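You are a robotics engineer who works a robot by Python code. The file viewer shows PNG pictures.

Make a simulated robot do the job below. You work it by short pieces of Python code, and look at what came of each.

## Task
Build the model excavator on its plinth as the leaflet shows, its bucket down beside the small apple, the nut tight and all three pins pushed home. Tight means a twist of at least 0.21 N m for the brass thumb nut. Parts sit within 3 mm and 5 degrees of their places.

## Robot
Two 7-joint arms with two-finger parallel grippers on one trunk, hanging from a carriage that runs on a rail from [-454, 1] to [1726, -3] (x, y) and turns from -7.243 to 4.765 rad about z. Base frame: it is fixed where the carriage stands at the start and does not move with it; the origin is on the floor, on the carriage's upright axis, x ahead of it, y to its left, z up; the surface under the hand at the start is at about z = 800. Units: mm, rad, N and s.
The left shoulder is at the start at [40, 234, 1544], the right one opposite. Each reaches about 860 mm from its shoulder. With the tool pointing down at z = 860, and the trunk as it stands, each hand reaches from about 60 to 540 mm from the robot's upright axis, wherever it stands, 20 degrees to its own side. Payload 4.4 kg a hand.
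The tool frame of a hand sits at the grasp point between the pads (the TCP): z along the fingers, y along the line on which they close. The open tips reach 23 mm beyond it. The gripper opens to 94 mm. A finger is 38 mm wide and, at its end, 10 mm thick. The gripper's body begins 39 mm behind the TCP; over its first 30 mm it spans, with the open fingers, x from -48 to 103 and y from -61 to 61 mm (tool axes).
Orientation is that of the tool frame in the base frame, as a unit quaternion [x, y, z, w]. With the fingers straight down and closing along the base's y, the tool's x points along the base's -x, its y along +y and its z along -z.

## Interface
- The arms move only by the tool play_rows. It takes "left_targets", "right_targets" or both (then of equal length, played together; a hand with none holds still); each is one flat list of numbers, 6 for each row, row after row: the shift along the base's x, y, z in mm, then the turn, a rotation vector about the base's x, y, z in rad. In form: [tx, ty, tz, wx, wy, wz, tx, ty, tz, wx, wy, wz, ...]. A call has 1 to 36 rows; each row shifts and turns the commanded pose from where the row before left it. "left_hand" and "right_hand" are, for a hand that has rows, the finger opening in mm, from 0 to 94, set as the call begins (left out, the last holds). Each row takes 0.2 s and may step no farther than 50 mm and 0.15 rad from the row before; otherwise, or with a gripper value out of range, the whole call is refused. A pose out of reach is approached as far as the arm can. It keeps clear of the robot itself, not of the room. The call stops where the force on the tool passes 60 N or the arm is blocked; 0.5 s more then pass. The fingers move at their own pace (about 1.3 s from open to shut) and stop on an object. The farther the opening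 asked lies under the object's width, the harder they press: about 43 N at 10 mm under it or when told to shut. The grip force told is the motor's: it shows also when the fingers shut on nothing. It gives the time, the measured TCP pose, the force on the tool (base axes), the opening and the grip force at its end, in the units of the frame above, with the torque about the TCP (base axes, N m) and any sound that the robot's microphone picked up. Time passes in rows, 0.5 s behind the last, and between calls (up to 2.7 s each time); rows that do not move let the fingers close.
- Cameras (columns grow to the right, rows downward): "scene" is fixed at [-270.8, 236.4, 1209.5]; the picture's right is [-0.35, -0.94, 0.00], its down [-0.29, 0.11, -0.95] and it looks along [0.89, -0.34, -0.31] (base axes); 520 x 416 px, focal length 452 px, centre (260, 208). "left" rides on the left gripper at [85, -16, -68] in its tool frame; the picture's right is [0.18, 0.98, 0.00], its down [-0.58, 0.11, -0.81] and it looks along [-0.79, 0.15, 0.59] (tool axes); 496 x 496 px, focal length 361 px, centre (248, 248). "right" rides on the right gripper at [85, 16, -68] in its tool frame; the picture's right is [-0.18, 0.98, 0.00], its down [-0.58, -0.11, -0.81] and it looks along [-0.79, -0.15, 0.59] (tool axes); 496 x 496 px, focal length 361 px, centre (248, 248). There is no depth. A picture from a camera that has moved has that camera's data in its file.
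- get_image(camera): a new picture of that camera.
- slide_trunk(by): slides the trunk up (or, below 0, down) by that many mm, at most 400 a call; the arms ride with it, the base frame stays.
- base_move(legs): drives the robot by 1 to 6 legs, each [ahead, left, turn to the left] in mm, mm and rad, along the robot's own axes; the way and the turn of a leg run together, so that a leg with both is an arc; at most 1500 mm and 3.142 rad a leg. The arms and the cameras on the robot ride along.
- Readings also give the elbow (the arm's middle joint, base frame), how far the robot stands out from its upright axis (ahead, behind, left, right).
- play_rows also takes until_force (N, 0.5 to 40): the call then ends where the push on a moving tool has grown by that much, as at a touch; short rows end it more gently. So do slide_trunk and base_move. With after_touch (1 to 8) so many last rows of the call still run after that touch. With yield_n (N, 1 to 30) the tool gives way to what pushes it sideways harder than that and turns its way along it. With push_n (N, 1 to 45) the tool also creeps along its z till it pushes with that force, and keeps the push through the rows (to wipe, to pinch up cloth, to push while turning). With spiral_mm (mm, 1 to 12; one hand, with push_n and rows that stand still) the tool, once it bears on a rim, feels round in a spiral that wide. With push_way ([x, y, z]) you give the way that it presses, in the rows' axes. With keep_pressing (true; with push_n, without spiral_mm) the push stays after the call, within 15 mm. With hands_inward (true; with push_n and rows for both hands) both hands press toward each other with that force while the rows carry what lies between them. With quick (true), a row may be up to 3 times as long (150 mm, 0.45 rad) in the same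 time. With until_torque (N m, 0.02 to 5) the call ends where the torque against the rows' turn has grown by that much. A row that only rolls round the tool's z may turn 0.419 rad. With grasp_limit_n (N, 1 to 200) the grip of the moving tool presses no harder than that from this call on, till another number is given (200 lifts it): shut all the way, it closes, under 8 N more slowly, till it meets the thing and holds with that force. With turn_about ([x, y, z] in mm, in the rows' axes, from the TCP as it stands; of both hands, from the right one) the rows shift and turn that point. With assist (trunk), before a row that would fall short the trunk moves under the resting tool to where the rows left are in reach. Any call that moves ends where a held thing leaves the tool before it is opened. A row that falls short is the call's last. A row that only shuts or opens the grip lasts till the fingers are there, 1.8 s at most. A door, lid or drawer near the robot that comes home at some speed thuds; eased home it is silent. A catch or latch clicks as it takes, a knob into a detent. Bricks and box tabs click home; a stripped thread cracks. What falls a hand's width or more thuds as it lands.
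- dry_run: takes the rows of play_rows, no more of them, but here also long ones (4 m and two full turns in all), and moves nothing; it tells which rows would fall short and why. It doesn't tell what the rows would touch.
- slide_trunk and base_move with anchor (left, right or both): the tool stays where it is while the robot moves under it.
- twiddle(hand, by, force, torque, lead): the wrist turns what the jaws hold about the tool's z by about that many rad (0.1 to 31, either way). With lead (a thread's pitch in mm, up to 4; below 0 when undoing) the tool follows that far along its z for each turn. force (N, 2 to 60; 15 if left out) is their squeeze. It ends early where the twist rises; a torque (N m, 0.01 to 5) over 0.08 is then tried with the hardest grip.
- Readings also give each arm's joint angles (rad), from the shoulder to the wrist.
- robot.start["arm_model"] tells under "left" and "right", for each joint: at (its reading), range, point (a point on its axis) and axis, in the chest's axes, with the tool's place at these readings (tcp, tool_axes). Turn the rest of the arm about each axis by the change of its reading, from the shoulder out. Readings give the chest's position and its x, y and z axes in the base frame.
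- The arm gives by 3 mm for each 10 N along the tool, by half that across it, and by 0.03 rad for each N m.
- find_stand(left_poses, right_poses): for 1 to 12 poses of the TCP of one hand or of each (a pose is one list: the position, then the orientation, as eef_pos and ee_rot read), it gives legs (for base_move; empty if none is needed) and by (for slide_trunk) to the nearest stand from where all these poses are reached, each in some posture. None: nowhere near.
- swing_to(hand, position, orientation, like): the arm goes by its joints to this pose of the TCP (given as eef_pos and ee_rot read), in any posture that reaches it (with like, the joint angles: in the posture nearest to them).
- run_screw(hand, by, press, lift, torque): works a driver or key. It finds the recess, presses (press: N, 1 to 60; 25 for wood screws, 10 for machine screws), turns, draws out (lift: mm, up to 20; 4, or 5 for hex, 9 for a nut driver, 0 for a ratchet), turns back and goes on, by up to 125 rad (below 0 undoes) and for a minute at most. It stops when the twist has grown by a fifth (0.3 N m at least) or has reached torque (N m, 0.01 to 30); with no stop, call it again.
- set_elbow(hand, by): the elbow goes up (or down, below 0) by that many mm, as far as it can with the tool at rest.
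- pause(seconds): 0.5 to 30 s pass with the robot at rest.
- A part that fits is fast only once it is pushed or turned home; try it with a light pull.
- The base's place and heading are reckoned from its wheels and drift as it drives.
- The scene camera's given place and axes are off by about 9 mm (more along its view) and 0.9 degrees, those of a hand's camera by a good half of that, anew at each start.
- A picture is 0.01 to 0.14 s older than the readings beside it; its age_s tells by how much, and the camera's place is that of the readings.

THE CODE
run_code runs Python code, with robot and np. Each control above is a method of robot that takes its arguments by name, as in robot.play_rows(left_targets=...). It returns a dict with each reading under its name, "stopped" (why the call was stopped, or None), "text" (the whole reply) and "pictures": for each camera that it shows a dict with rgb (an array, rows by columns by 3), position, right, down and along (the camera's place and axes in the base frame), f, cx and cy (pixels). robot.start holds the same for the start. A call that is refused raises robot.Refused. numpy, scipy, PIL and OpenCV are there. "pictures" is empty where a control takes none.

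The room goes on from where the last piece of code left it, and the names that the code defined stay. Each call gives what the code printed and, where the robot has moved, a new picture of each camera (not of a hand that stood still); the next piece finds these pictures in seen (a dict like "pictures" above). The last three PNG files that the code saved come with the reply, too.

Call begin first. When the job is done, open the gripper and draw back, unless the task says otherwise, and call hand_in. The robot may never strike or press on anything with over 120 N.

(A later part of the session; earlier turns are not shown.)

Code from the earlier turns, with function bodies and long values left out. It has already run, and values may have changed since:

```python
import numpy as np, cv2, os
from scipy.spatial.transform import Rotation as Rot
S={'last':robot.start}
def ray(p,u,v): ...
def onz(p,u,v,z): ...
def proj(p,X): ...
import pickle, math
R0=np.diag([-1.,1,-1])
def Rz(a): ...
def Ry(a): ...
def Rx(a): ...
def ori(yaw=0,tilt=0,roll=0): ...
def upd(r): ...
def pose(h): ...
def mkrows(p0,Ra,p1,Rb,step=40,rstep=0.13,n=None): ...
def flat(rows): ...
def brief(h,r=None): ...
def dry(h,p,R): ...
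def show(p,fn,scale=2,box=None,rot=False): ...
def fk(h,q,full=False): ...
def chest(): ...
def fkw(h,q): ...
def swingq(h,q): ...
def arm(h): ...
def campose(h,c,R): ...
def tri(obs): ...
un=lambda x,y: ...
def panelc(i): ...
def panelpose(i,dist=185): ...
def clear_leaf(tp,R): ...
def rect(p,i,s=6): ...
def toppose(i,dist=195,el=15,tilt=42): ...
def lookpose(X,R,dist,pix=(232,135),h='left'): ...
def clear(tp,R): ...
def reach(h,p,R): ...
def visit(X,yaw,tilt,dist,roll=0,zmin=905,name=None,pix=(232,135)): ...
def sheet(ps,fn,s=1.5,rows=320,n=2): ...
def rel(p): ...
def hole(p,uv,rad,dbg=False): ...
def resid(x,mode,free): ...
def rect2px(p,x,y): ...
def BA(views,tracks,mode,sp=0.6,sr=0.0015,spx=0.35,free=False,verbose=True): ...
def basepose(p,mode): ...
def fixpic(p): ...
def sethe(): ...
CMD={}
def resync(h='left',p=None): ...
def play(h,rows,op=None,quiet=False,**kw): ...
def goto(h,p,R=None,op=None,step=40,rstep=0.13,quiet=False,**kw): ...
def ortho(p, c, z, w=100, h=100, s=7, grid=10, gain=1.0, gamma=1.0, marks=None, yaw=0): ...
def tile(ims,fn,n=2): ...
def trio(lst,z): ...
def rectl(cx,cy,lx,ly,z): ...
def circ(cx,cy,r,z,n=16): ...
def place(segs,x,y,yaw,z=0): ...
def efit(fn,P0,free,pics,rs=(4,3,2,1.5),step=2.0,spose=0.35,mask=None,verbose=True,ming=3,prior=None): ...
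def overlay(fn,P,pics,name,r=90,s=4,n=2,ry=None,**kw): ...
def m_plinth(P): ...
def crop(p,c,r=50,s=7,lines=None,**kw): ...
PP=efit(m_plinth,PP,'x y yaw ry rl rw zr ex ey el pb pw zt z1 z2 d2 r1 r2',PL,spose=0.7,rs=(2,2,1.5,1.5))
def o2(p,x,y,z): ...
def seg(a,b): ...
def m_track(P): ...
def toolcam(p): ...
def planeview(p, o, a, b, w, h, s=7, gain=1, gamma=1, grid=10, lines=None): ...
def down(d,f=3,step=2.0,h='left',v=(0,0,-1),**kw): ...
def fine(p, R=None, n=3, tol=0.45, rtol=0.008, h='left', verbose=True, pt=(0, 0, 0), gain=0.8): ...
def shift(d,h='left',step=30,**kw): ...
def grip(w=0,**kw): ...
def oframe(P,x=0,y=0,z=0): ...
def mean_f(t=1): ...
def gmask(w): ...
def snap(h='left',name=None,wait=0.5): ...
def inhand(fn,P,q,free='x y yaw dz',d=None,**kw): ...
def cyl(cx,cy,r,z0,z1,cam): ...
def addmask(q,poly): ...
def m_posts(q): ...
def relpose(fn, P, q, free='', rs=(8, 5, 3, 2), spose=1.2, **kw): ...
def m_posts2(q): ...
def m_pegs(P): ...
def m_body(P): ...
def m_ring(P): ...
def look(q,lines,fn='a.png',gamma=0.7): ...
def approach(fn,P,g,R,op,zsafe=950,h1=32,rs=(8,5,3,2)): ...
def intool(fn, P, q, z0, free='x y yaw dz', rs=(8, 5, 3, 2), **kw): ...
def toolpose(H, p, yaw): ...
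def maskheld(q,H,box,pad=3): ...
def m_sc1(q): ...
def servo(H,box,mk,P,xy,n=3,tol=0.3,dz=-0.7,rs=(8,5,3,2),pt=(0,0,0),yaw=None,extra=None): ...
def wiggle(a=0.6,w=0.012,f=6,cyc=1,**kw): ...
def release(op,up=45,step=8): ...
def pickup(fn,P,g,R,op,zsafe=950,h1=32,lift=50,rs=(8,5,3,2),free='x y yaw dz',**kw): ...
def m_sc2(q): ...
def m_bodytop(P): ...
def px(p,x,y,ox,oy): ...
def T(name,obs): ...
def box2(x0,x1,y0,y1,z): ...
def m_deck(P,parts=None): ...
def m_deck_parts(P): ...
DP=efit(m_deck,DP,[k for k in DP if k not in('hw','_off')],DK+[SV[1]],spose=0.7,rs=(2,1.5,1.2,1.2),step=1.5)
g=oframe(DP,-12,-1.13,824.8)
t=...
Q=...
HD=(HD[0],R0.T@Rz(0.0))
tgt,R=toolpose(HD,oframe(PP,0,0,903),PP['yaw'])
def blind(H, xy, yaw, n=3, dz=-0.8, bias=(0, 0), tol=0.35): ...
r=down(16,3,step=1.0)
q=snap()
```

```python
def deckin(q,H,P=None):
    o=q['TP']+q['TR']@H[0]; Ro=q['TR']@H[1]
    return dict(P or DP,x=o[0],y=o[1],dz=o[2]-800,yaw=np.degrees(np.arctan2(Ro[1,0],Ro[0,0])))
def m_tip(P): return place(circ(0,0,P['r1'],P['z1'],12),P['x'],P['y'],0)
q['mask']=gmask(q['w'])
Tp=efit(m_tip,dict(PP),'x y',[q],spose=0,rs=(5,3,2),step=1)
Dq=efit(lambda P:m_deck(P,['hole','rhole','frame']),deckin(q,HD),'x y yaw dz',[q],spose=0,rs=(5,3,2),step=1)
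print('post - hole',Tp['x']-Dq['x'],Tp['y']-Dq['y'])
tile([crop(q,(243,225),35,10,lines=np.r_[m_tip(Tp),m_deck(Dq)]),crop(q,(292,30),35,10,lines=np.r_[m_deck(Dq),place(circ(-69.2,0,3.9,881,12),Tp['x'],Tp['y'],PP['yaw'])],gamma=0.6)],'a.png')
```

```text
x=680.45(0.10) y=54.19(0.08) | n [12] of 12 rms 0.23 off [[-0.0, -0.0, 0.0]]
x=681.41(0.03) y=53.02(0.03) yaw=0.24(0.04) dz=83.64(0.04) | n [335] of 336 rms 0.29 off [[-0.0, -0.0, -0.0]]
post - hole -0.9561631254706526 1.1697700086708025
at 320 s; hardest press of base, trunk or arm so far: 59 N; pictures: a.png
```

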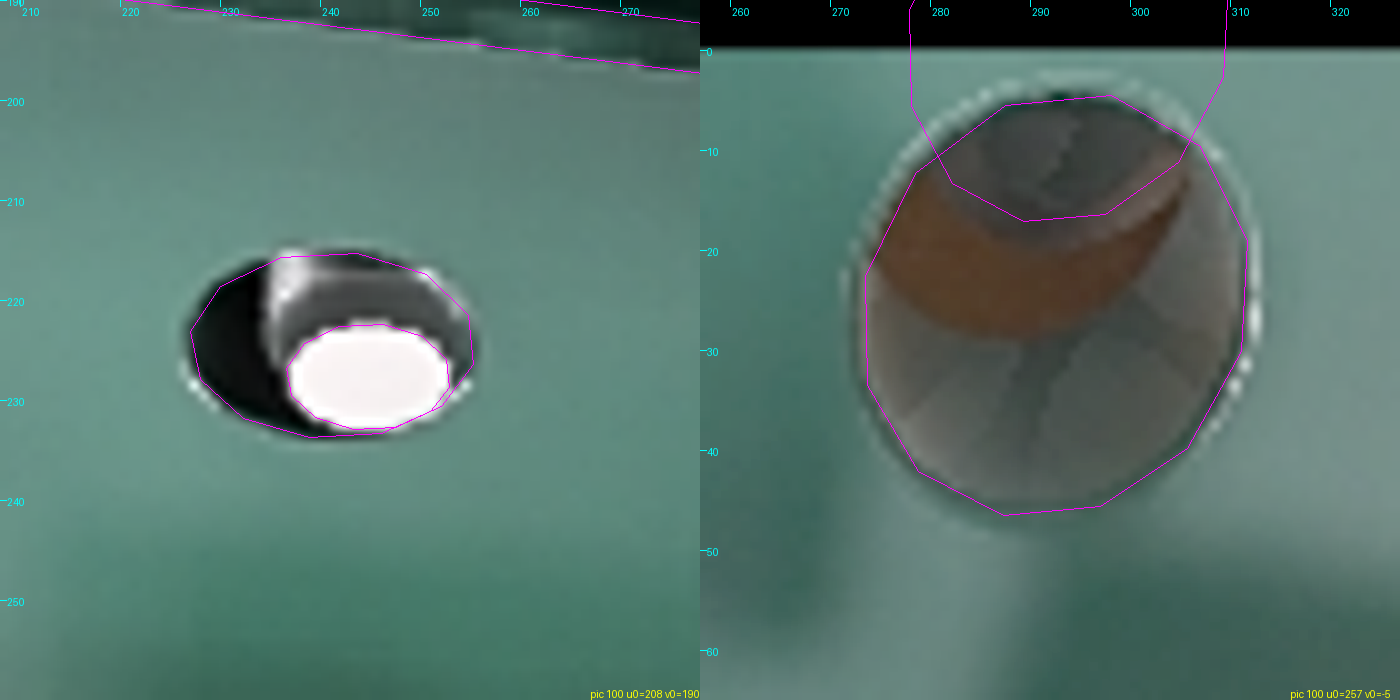

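```python
shift([-0.7,1.2,0],quiet=True)
r=down(14,3,step=1.0)
mean_f(); q=snap(); print(q['TP'],'bottom z',q['TP'][2]-HD[0][2])
```

```text
left p [668.7  53.1 897.2] yaw 0.3 z [-0.006  0.002 -1.   ] F [-0.3, 0.6, 0.5] T [0.03, -0.04, -0.02] w 91.6 gf 42.8 | stop: stopped in row 14 (left hand): the force on the tool changed by as much as was asked; the commanded pose now lies on the row's line, as far along as the tool got 
   !! ["stopped in row 14 (left hand): the force on the tool changed by as much as was asked; the commanded pose now lies on the row's line, as far along as the tool got"]
meanF [-0.1, 0.51, 0.21] T [0.03, -0.01, 0.02] w 91.6 gf 42.1
[668.45   53.746 896.536] bottom z 870.6535204527627
at 326 s; hardest press of base, trunk or arm so far: 59 N; pictures: scene, left
```

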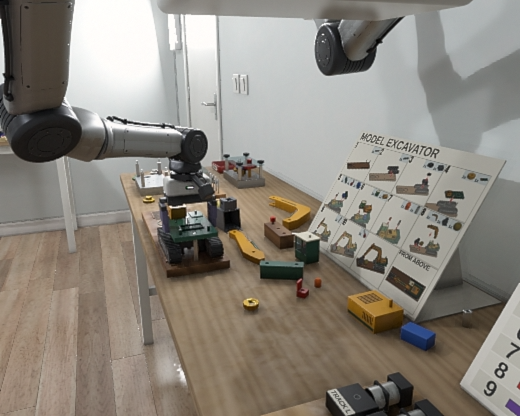

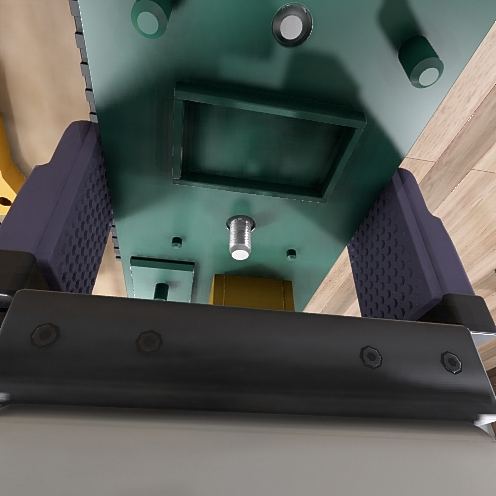

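```python
grip(94,quiet=True)
r=down(14,3,step=1.5,v=(0,0,1))
shift([0,0,50],step=15,quiet=True)
V=[visit((680,55,885),0,-5,200,zmin=925),visit((680,55,885),-90,-25,200,zmin=925)]
V=[v for v in V if v]
D2=dict(DP,x=PP['x'],y=PP['y'],yaw=PP['yaw'],dz=71.5)
def m_dt(P): return np.r_[m_deck(P,['out','frame','sock','pad','rhole']),place(circ(0,0,P['r1'],P['z1'],12),P['tx'],P['ty'],0)]
D2.update(r1=PP['r1'],z1=PP['z1'],tx=PP['x'],ty=PP['y'])
D2=efit(m_dt,D2,'x y yaw dz z1',V,spose=0.7,rs=(4,3,2,1.5),step=1.5)
overlay(m_dt,D2,V,'a.png',r=160,ry=120,s=2.8,gamma=0.6)
goto('left',[520,20,980],ori(-60,0),quiet=True)
NV=[visit((405,7,808),-60,-20,170,zmin=850),visit((405,7,808),0,15,170,zmin=850),visit((405,7,808),70,-15,170,zmin=850)]
NV=[v for v in NV if v]
tile([crop(v,(405,7,808),45,6) for v in NV],'b.png',3)
```

```text
left p [668.9  52.5 911.8] yaw 0.5 z [-0.004  0.004 -1.   ] F [-0.3, 0.6, 0.6] T [0.0, 0.02, -0.02] w 93.9 gf 0.2 | stop: None 
pic 102 (680, 55, 885) 0 -5 {'leaf': 268, 'wall': 452, 'z': 951} q [0.717, 0.328, -1.178, 1.541, 0.848, -1.618, 1.045]
pic 103 (680, 55, 885) -90 -25 {'leaf': 266, 'wall': 357, 'z': 948} q [1.002, 0.15, -1.623, 1.321, 0.908, -1.733, -0.312]
x=680.36(0.09) y=54.95(0.07) yaw=0.12(0.01) dz=71.54(0.50) z1=896.53(0.54) | n [625, 692] of 754 rms 0.28 off [[-0.6, 0.5, 0.1], [0.5, -0.3, -0.1]]
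skip (405, 7, 808) -60 -20 {'leaf': 164, 'wall': 315, 'z': 844}
skip (405, 7, 808) 0 15 {'leaf': 172, 'wall': 406, 'z': 841}
skip (405, 7, 808) 70 -15 {'leaf': 182, 'wall': 369, 'z': 846}
Traceback (most recent call last):
  File "code62", line 15, in <module>
    tile([crop(v,(405,7,808),45,6) for v in NV],'b.png',3)
    ~~~~^^^^^^^^^^^^^^^^^^^^^^^^^^^^^^^^^^^^^^^^^^^^^^^^^^
  File "code24", line 36, in tile
    ims=list(ims); H=max(i.shape[0] for i in ims); W=max(i.shape[1] for i in ims)
                     ~~~^^^^^^^^^^^^^^^^^^^^^^^^^
ValueError: max() iterable argument is empty
at 337 s; hardest press of base, trunk or arm so far: 59 N; pictures: scene, left, a.png
```

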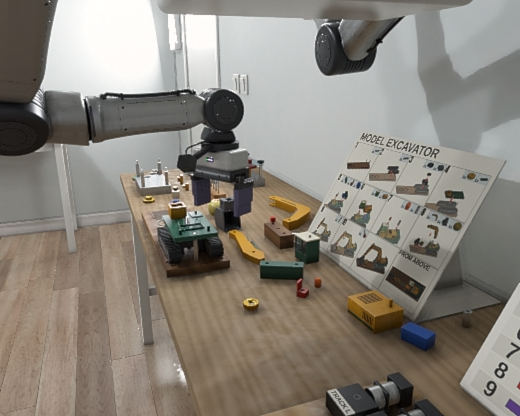

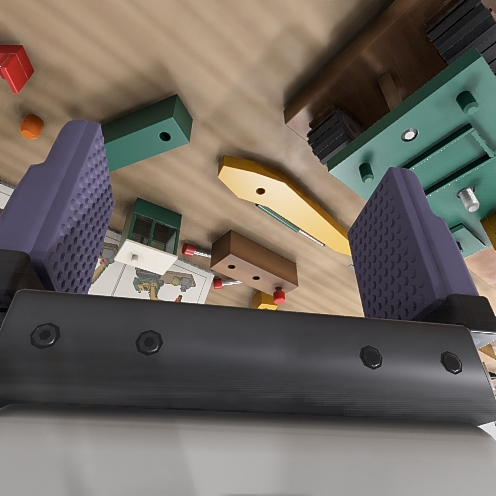

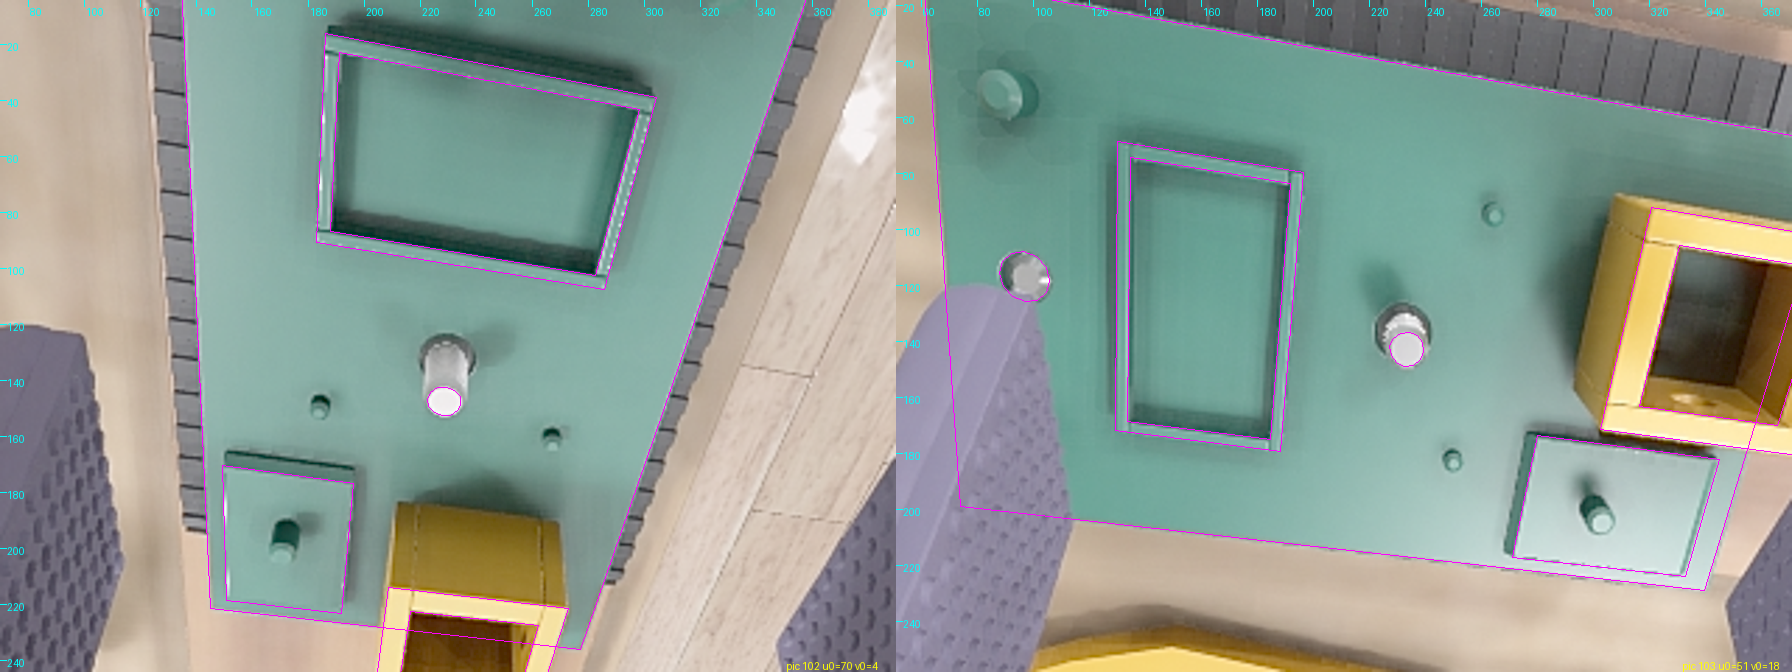

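```python
NV=[visit((405,7,808),-60,-20,185,zmin=850),visit((405,7,808),0,15,190,zmin=850),visit((405,7,808),70,-15,185,zmin=850)]
NV=[v for v in NV if v]
tile([crop(v,(405,7,808),45,6) for v in NV],'b.png',3)
tile([ortho(v,(405,7),811,50,50,11,grid=5) for v in NV],'a.png',3)
```

```text
pic 104 (405, 7, 808) -60 -20 {'leaf': 174, 'wall': 318, 'z': 858} q [0.541, 0.185, -1.653, 1.669, 0.712, -1.751, 0.555]
pic 105 (405, 7, 808) 0 15 {'leaf': 178, 'wall': 405, 'z': 853} q [0.187, 0.353, -1.56, 1.918, -0.072, -1.564, 1.56]
pic 106 (405, 7, 808) 70 -15 {'leaf': 184, 'wall': 364, 'z': 860} q [-0.073, 0.298, -0.962, 1.908, 0.316, -1.466, 2.208]
at 345 s; hardest press of base, trunk or arm so far: 59 N; pictures: scene, left, b.png, a.png
```

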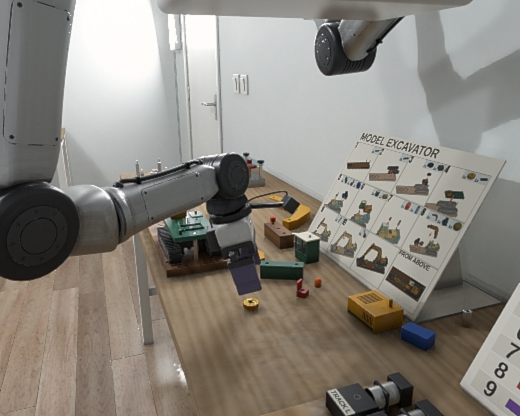

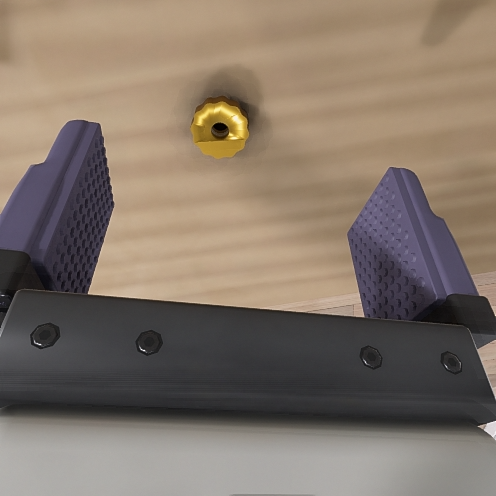

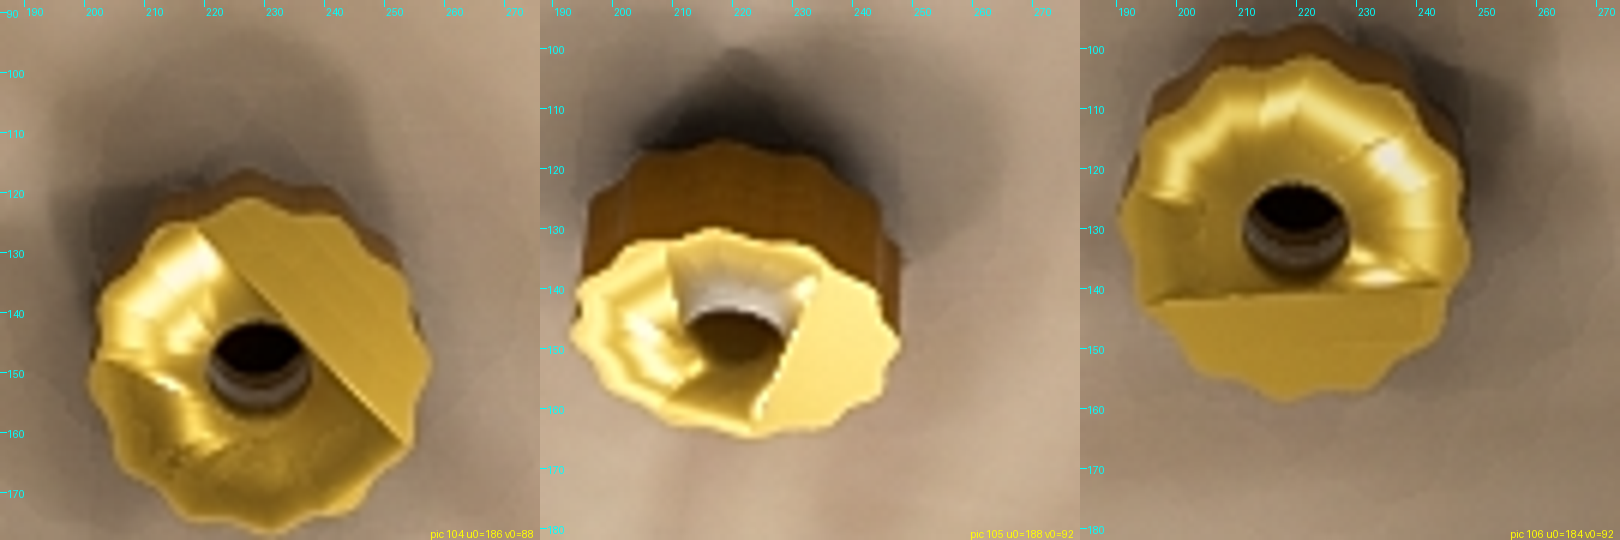

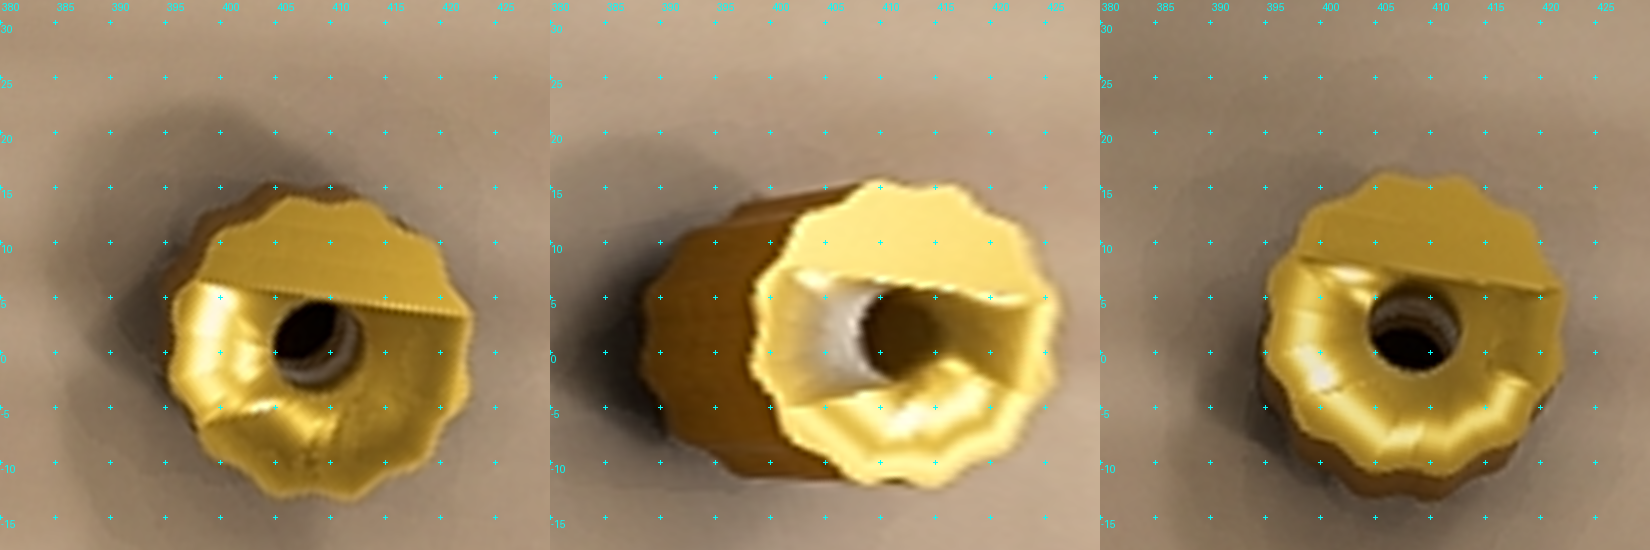

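```python
def m_nut(P):
    a=np.radians(np.arange(49)*7.5); r=P['r0']+P['ra']*np.cos(12*a); X=np.c_[r*np.cos(a),r*np.sin(a),np.full(49,P['zt'])]
    return place([X[i:i+2] for i in range(48)]+circ(0,0,P['ri'],P['zt'],12),P['x'],P['y'],P['yaw'],P.get('dz',0))
NP=efit(m_nut,dict(x=408.3,y=1.8,yaw=11,r0=13.2,ra=0.45,ri=4.1,zt=814),'x y yaw r0 ra ri zt',NV,spose=0.6,rs=(3,2,1.5),step=1)
overlay(m_nut,NP,NV,'b.png',r=45,s=6,n=3)
g=oframe(NP,0,0,NP['zt']-7+23); R=ori(NP['yaw']-15)
HN,Q=pickup(m_nut,NP,g,R,42,zsafe=900,h1=26,free='x y yaw dz',rs=(6,4,3,2))
```

```text
x=408.24(0.47) y=1.30(0.35) yaw=12.01(0.26) r0=13.31(0.06) ra=0.61(0.04) ri=4.05(0.04) zt=813.82(0.76) | n [72, 70, 71] of 72 rms 0.26 off [[0.3, -0.2, -0.5], [-0.3, 0.2, 0.4], [0.1, 0.1, 0.1]]
 | n [59] of 60 rms 0.22 off [[0.3, 0.7, 0.5]]
hover [407.11    1.014 856.948] [406.845   0.338 856.411] [408.242   1.302 829.819]
 | n [59] of 60 rms 0.23 off [[0.0, 0.3, -0.0]]
low [408.965   1.006 833.712] [408.949   0.673 833.72 ] [408.242   1.302 829.819]
left p [408.7   1.7 831.2] yaw -2.9 z [ 0.002  0.004 -1.   ] F [-0.1, -0.1, 0.7] T [-0.04, -0.01, 0.01] w 26.2 gf 43.4 | stop: None 
meanF [-0.1, -0.15, -0.55] T [0.01, -0.01, 0.0] w 26.2 gf 43.0
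x=407.20(0.28) y=2.80(0.06) yaw=12.10(0.49) dz=48.71(0.29) | n [38] of 60 rms 0.27 off [[-0.0, -0.0, -0.0]]
in tool [-0.52 -0.15 30.77] rot [-0.365 -0.013 15.019]
at 356 s; hardest press of base, trunk or arm so far: 59 N; pictures: scene, left, b.png, a.png
```

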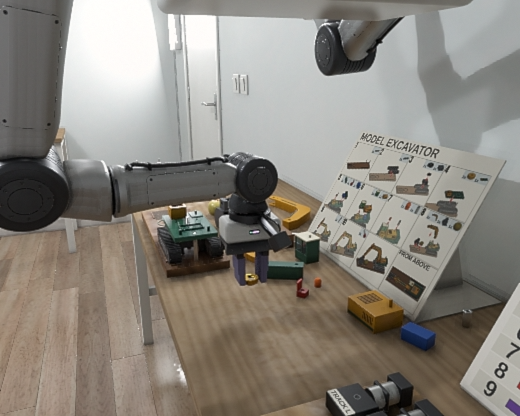

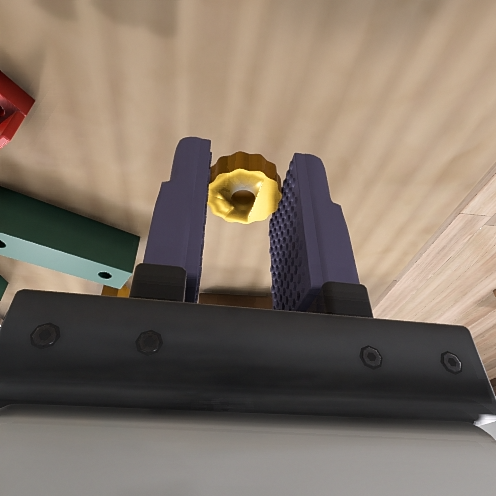

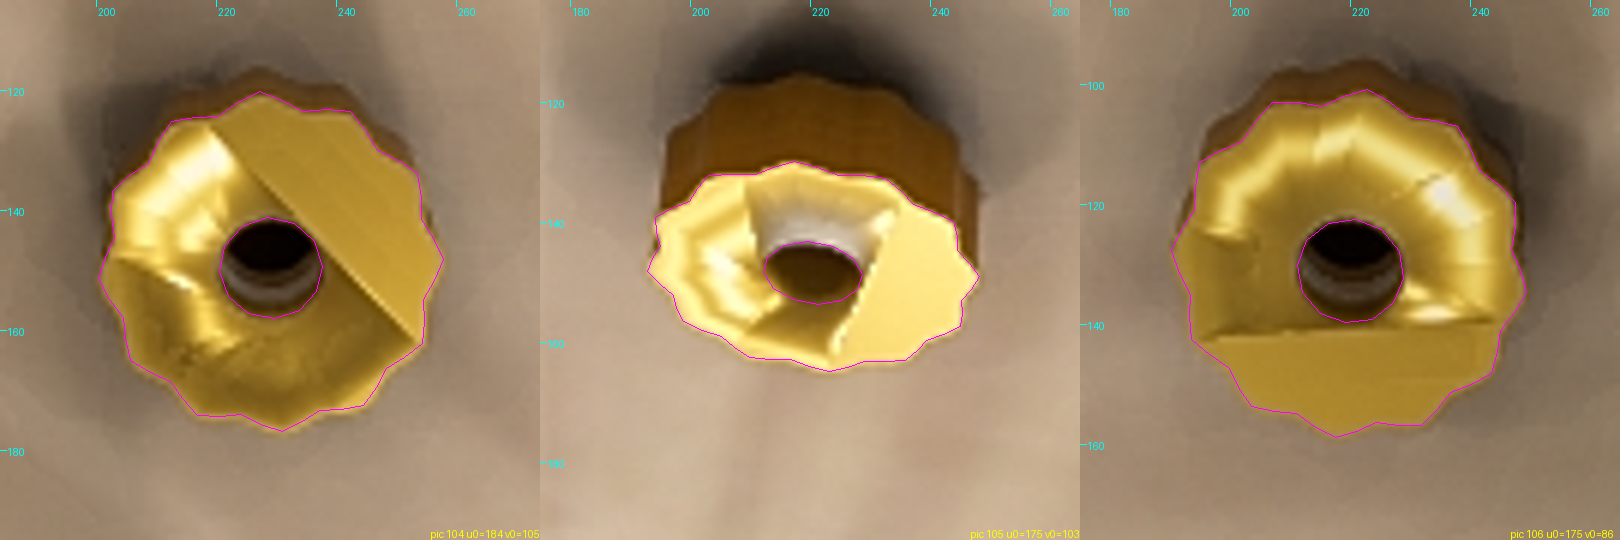

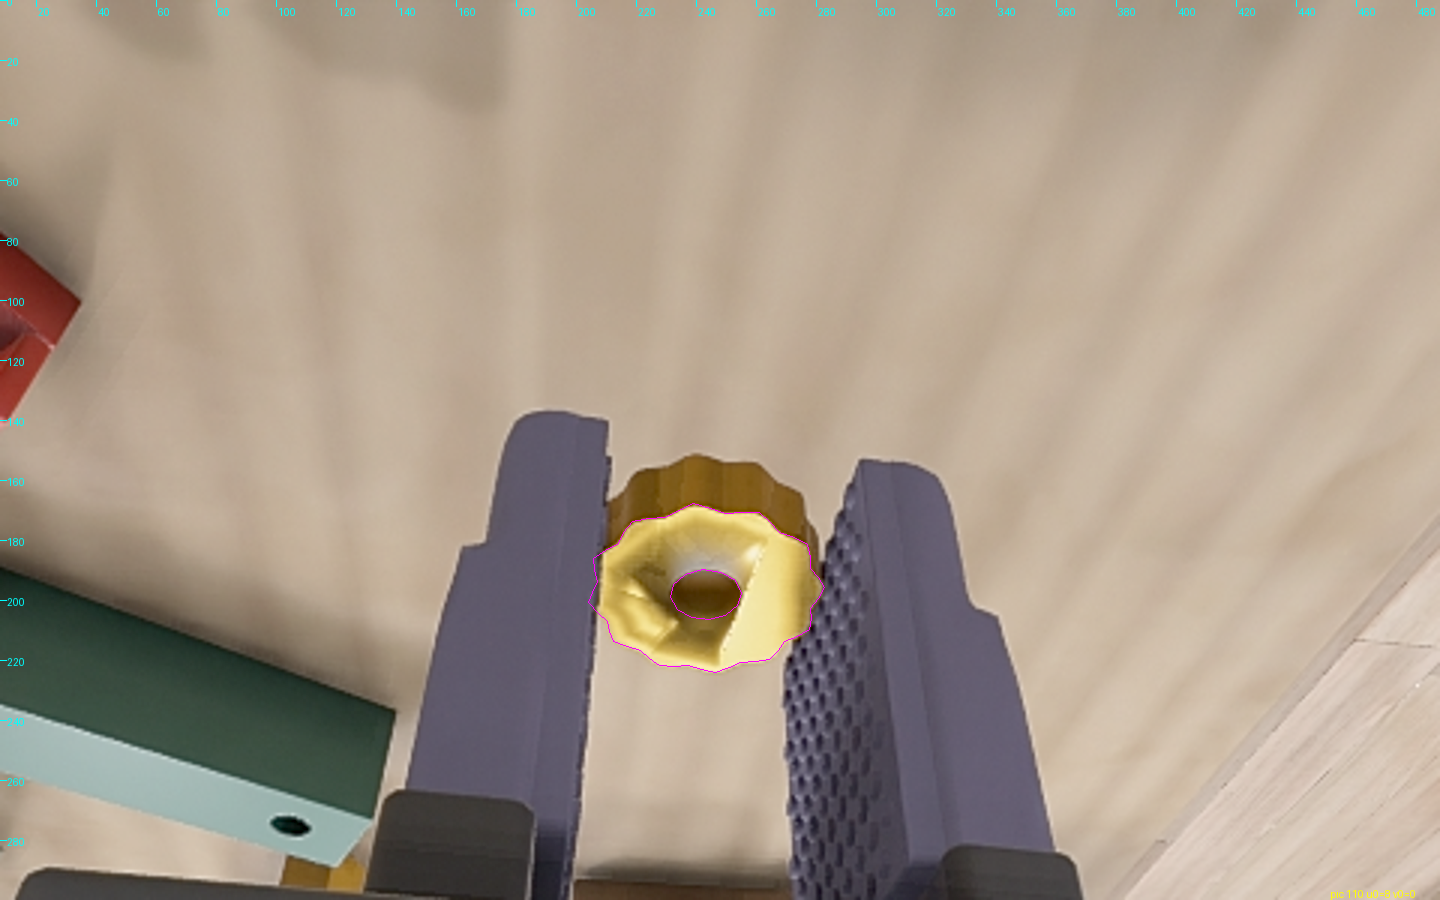

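```python
HN=(np.array([-0.3,-0.15,30.6]),R0.T@Rz(15))
R=ori(60); tgt=oframe(PP,0,0,901.5)-R@HN[0]
goto('left',[410,2,965],step=25,quiet=True)
goto('left',[tgt[0],tgt[1],965],R,quiet=True)
goto('left',tgt,R,step=10,quiet=True)
def m_sc3(q): return lambda P: m_deck(P,['out','frame','sock','rhole'])
NB=((-13,13),(-13,13),(0,14))
q,o=servo(HN,NB,m_sc3,D2,[PP['x']-0.1,PP['y']+0.1],tol=0.25,dz=-0.6); arm('left')
```

```text
servo 0 obj [679.21  53.63 901.65] err [1.22 1.15] yawerr 0.00 tilt [-6.  1.] off [-0.4  0.4 -0.6] F [0.1, -0.08, -0.19]
servo 1 obj [679.65  54.99 901.39] err [ 0.78 -0.21] yawerr 0.00 tilt [-7.  2.] off [ 0.4  0.  -0.4] F [0.3, 0.13, -0.21]
servo 2 obj [680.51  54.61 901.29] err [-0.08  0.17] yawerr 0.00 tilt [-6.  0.] off [0.3 0.8 0.1] F [-0.24, -0.57, -0.67]
left q [0.503, 0.171, -0.866, 1.393, 0.485, -1.62, 1.831] elbow [443.3, 276.9, 1107.5] out [697.0, 94.0, 355.0, 319.0] base [203.4, -0.7, 0.001] chest [203.8, -0.2, 1424.6]
at 364 s; hardest press of base, trunk or arm so far: 59 N; pictures: scene, left, a.png
```

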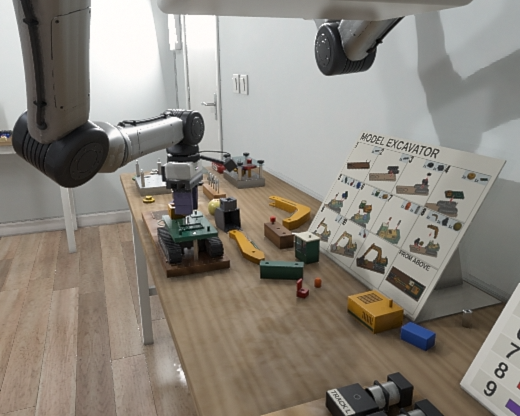

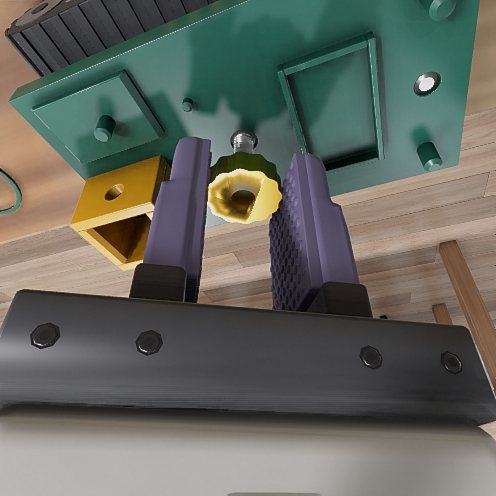

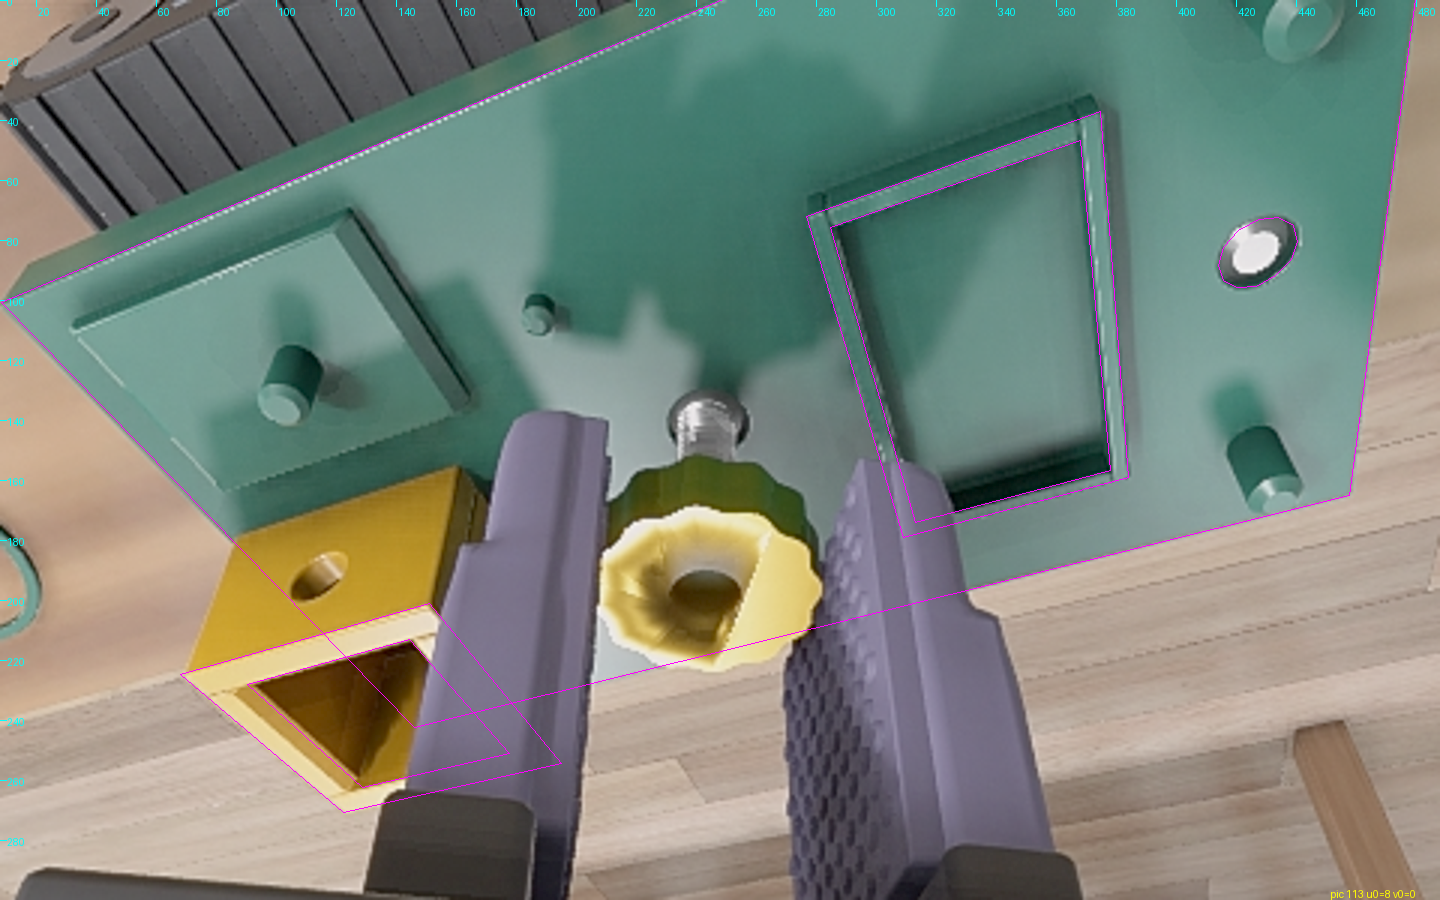

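```python
def where(H,box,mk,P,show=True):
    q=snap(); maskheld(q,H,box); t,Q=relpose(mk(q),P,q,step=1,verbose=False)
    o=t+q['TR']@H[0]; print('obj',o.round(2),'tool',q['TP'].round(1),'tilt',(q['TR'][:2,2]*1e3).round(0),'F',S['last']['left_mean force'],'T',S['last']['left_torque'])
    if show: look(q,np.array(mk(q)(Q))+Q['_off'][0])
    return q,o
r=down(12,2.5,step=0.6)
q,o=where(HN,NB,m_sc3,D2)
```

```text
left p [679.9  53.4 926.3] yaw 59.7 z [-0.006  0.003 -1.   ] F [-0.3, -0.3, -0.5] T [-0.01, 0.02, -0.02] w 26.2 gf 43.0 | stop: stopped in row 11 (left hand): the force on the tool changed by as much as was asked; the commanded pose now lies on the row's line, as far along as the tool got 
   !! ["stopped in row 11 (left hand): the force on the tool changed by as much as was asked; the commanded pose now lies on the row's line, as far along as the tool got"]
obj [680.74  53.61 895.41] tool [680.5  54.2 926.5] tilt [-6.  2.] F [-0.17, 0.09, -0.29] T [0.06, -0.02, -0.01]
at 367 s; hardest press of base, trunk or arm so far: 59 N; pictures: scene, left, a.png
```

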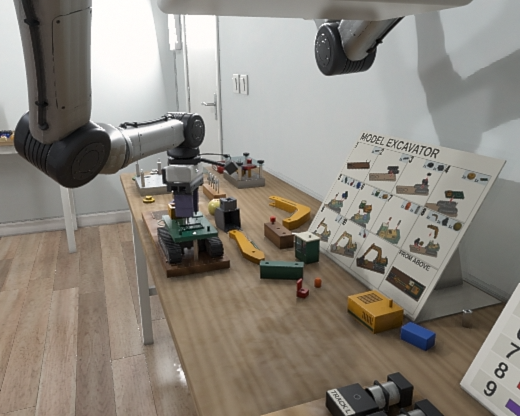

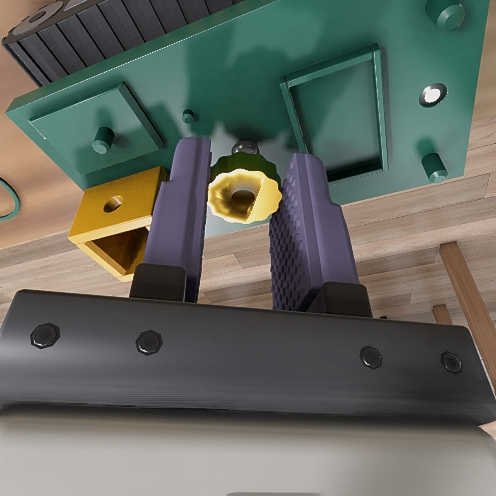

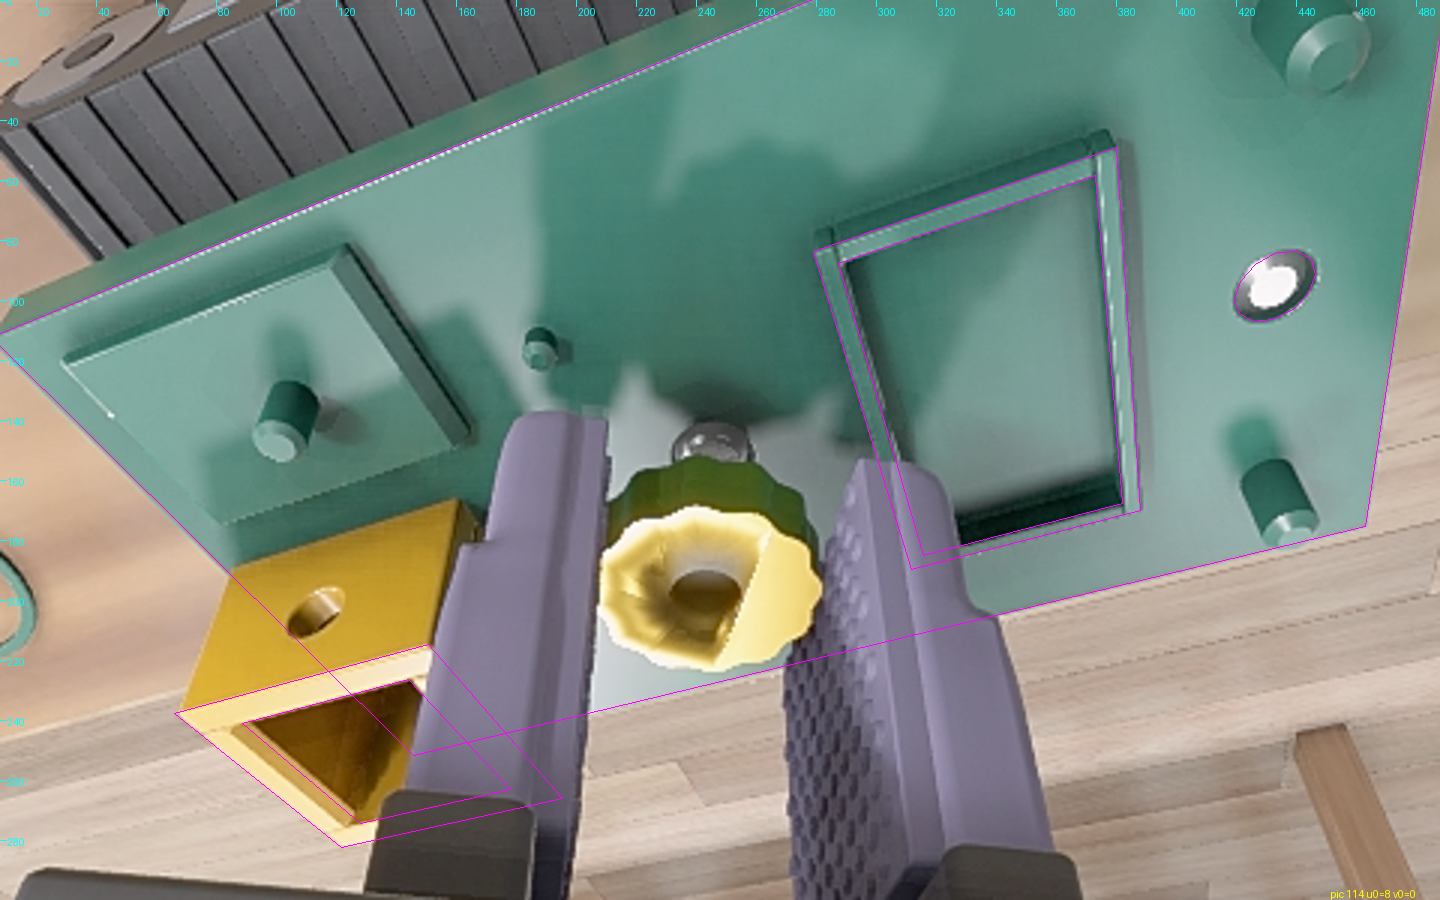

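```python
shift([-0.2,1.1,0],quiet=True)
q,o=where(HN,NB,m_sc3,D2)
r=down(6,2.5,step=0.4)
q,o=where(HN,NB,m_sc3,D2)
```

```text
obj [680.13  54.88 896.22] tool [680.   54.7 926.1] tilt [-7.  1.] F [-0.29, 0.11, -0.53] T [-0.01, 0.01, 0.01]
left p [681.1  55.  925.3] yaw 59.8 z [-0.006 -0.001 -1.   ] F [-0.8, -3.4, 0.3] T [-0.06, 0.04, 0.0] w 26.2 gf 42.7 | stop: stopped in row 6 (left hand): the force on the tool changed by as much as was asked; the commanded pose now lies on the row's line, as far along as the tool got 
   !! ["stopped in row 6 (left hand): the force on the tool changed by as much as was asked; the commanded pose now lies on the row's line, as far along as the tool got"]
obj [680.15  54.46 894.81] tool [680.7  55.5 925.3] tilt [-6. -1.] F [-0.82, -2.47, -0.3] T [-0.06, 0.02, 0.0]
at 370 s; hardest press of base, trunk or arm so far: 59 N; pictures: scene, a.png
```

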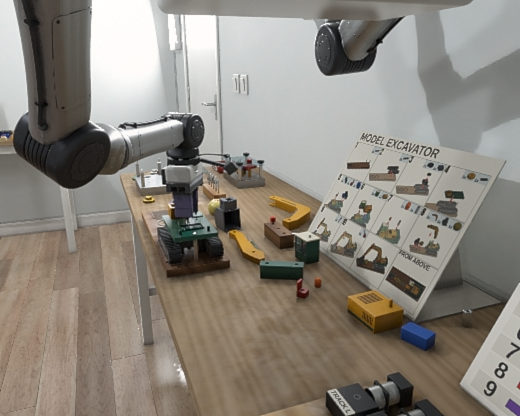

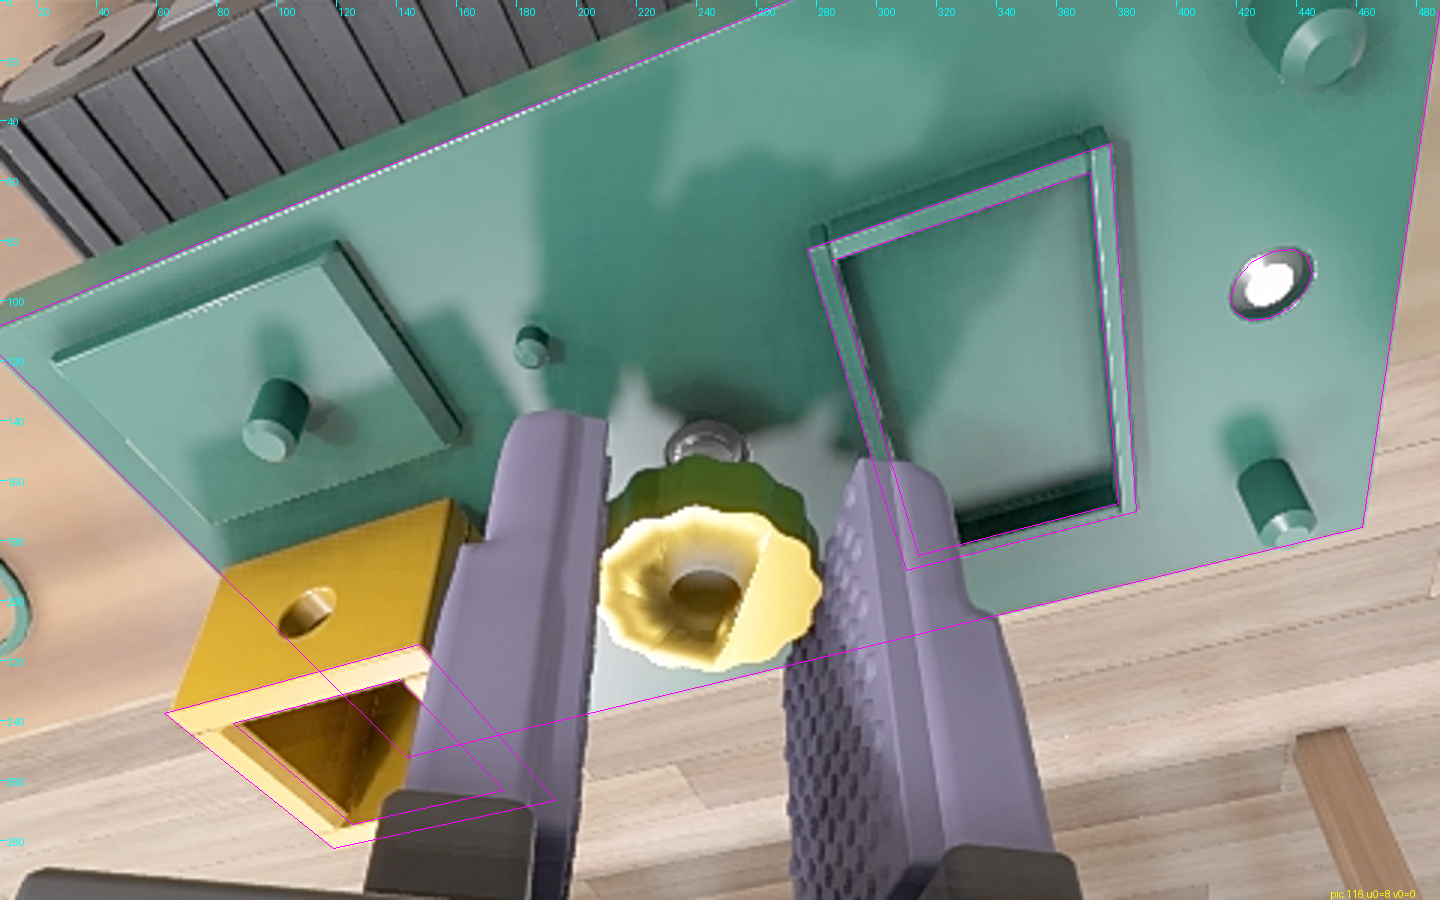

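```python
shift([-0.1,-0.4,0],quiet=True)
def spin(a,step=0.15,lead=0,**kw):
    n=int(math.ceil(abs(a)/step)); z=CMD['left'][1][:,2]
    return play('left',[list(z*lead*a/n/(2*np.pi))+list(z*a/n)]*n,**kw)
for k in range(3):
    r=spin(1.35,push_n=3,until_torque=0.15)
    q,o=where(HN,NB,m_sc3,D2); arm('left')
    if r['stopped'] or np.linalg.norm(S['last']['left_mean force'][:2])>8: break
```

```text
left p [680.2  55.8 917.2] yaw -17.4 z [-0.004 -0.001 -1.   ] F [-4.8, 0.5, 4.1] T [0.17, 0.0, 0.01] w 26.2 gf 42.9 | stop: None 
obj [679.43  54.8  887.37] tool [679.9  56.  917.3] tilt [-5. -2.] F [-3.78, 0.72, 4.45] T [0.15, -0.06, 0.03]
left q [0.651, 0.262, -1.155, 1.356, 0.702, -1.463, 0.644] elbow [479.1, 305.1, 1137.9] out [697.0, 94.0, 385.0, 319.0] base [203.4, -0.7, 0.001] chest [203.6, -0.0, 1424.6]
left p [680.2  55.7 916.7] yaw -94.6 z [-0.006  0.    -1.   ] F [-0.7, 2.2, 4.4] T [0.04, 0.01, 0.05] w 26.2 gf 43.6 | stop: None 
obj [680.43  55.87 887.17] tool [680.4  55.5 916.7] tilt [-7.  0.] F [0.21, 2.33, 3.22] T [0.03, 0.01, 0.02]
left q [0.806, 0.305, -1.414, 1.353, 0.88, -1.339, -0.581] elbow [510.8, 320.4, 1177.9] out [697.0, 94.0, 392.0, 318.0] base [203.4, -0.7, 0.001] chest [203.9, 0.1, 1424.6]
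left p [681.4  54.1 916.6] yaw -171.9 z [-0.006  0.004 -1.   ] F [2.1, -0.7, 1.6] T [0.01, 0.01, -0.01] w 26.2 gf 43.1 | stop: None 
obj [681.25  54.94 886.59] tool [681.4  54.4 916.2] tilt [-6.  3.] F [2.09, -0.46, 2.42] T [-0.01, 0.02, -0.06]
left q [0.944, 0.307, -1.639, 1.349, 1.021, -1.218, -1.838] elbow [539.5, 317.1, 1208.2] out [697.0, 94.0, 389.0, 319.0] base [203.4, -0.7, 0.001] chest [204.2, -0.2, 1424.6]
at 379 s; hardest press of base, trunk or arm so far: 59 N; pictures: scene, left, a.png
```

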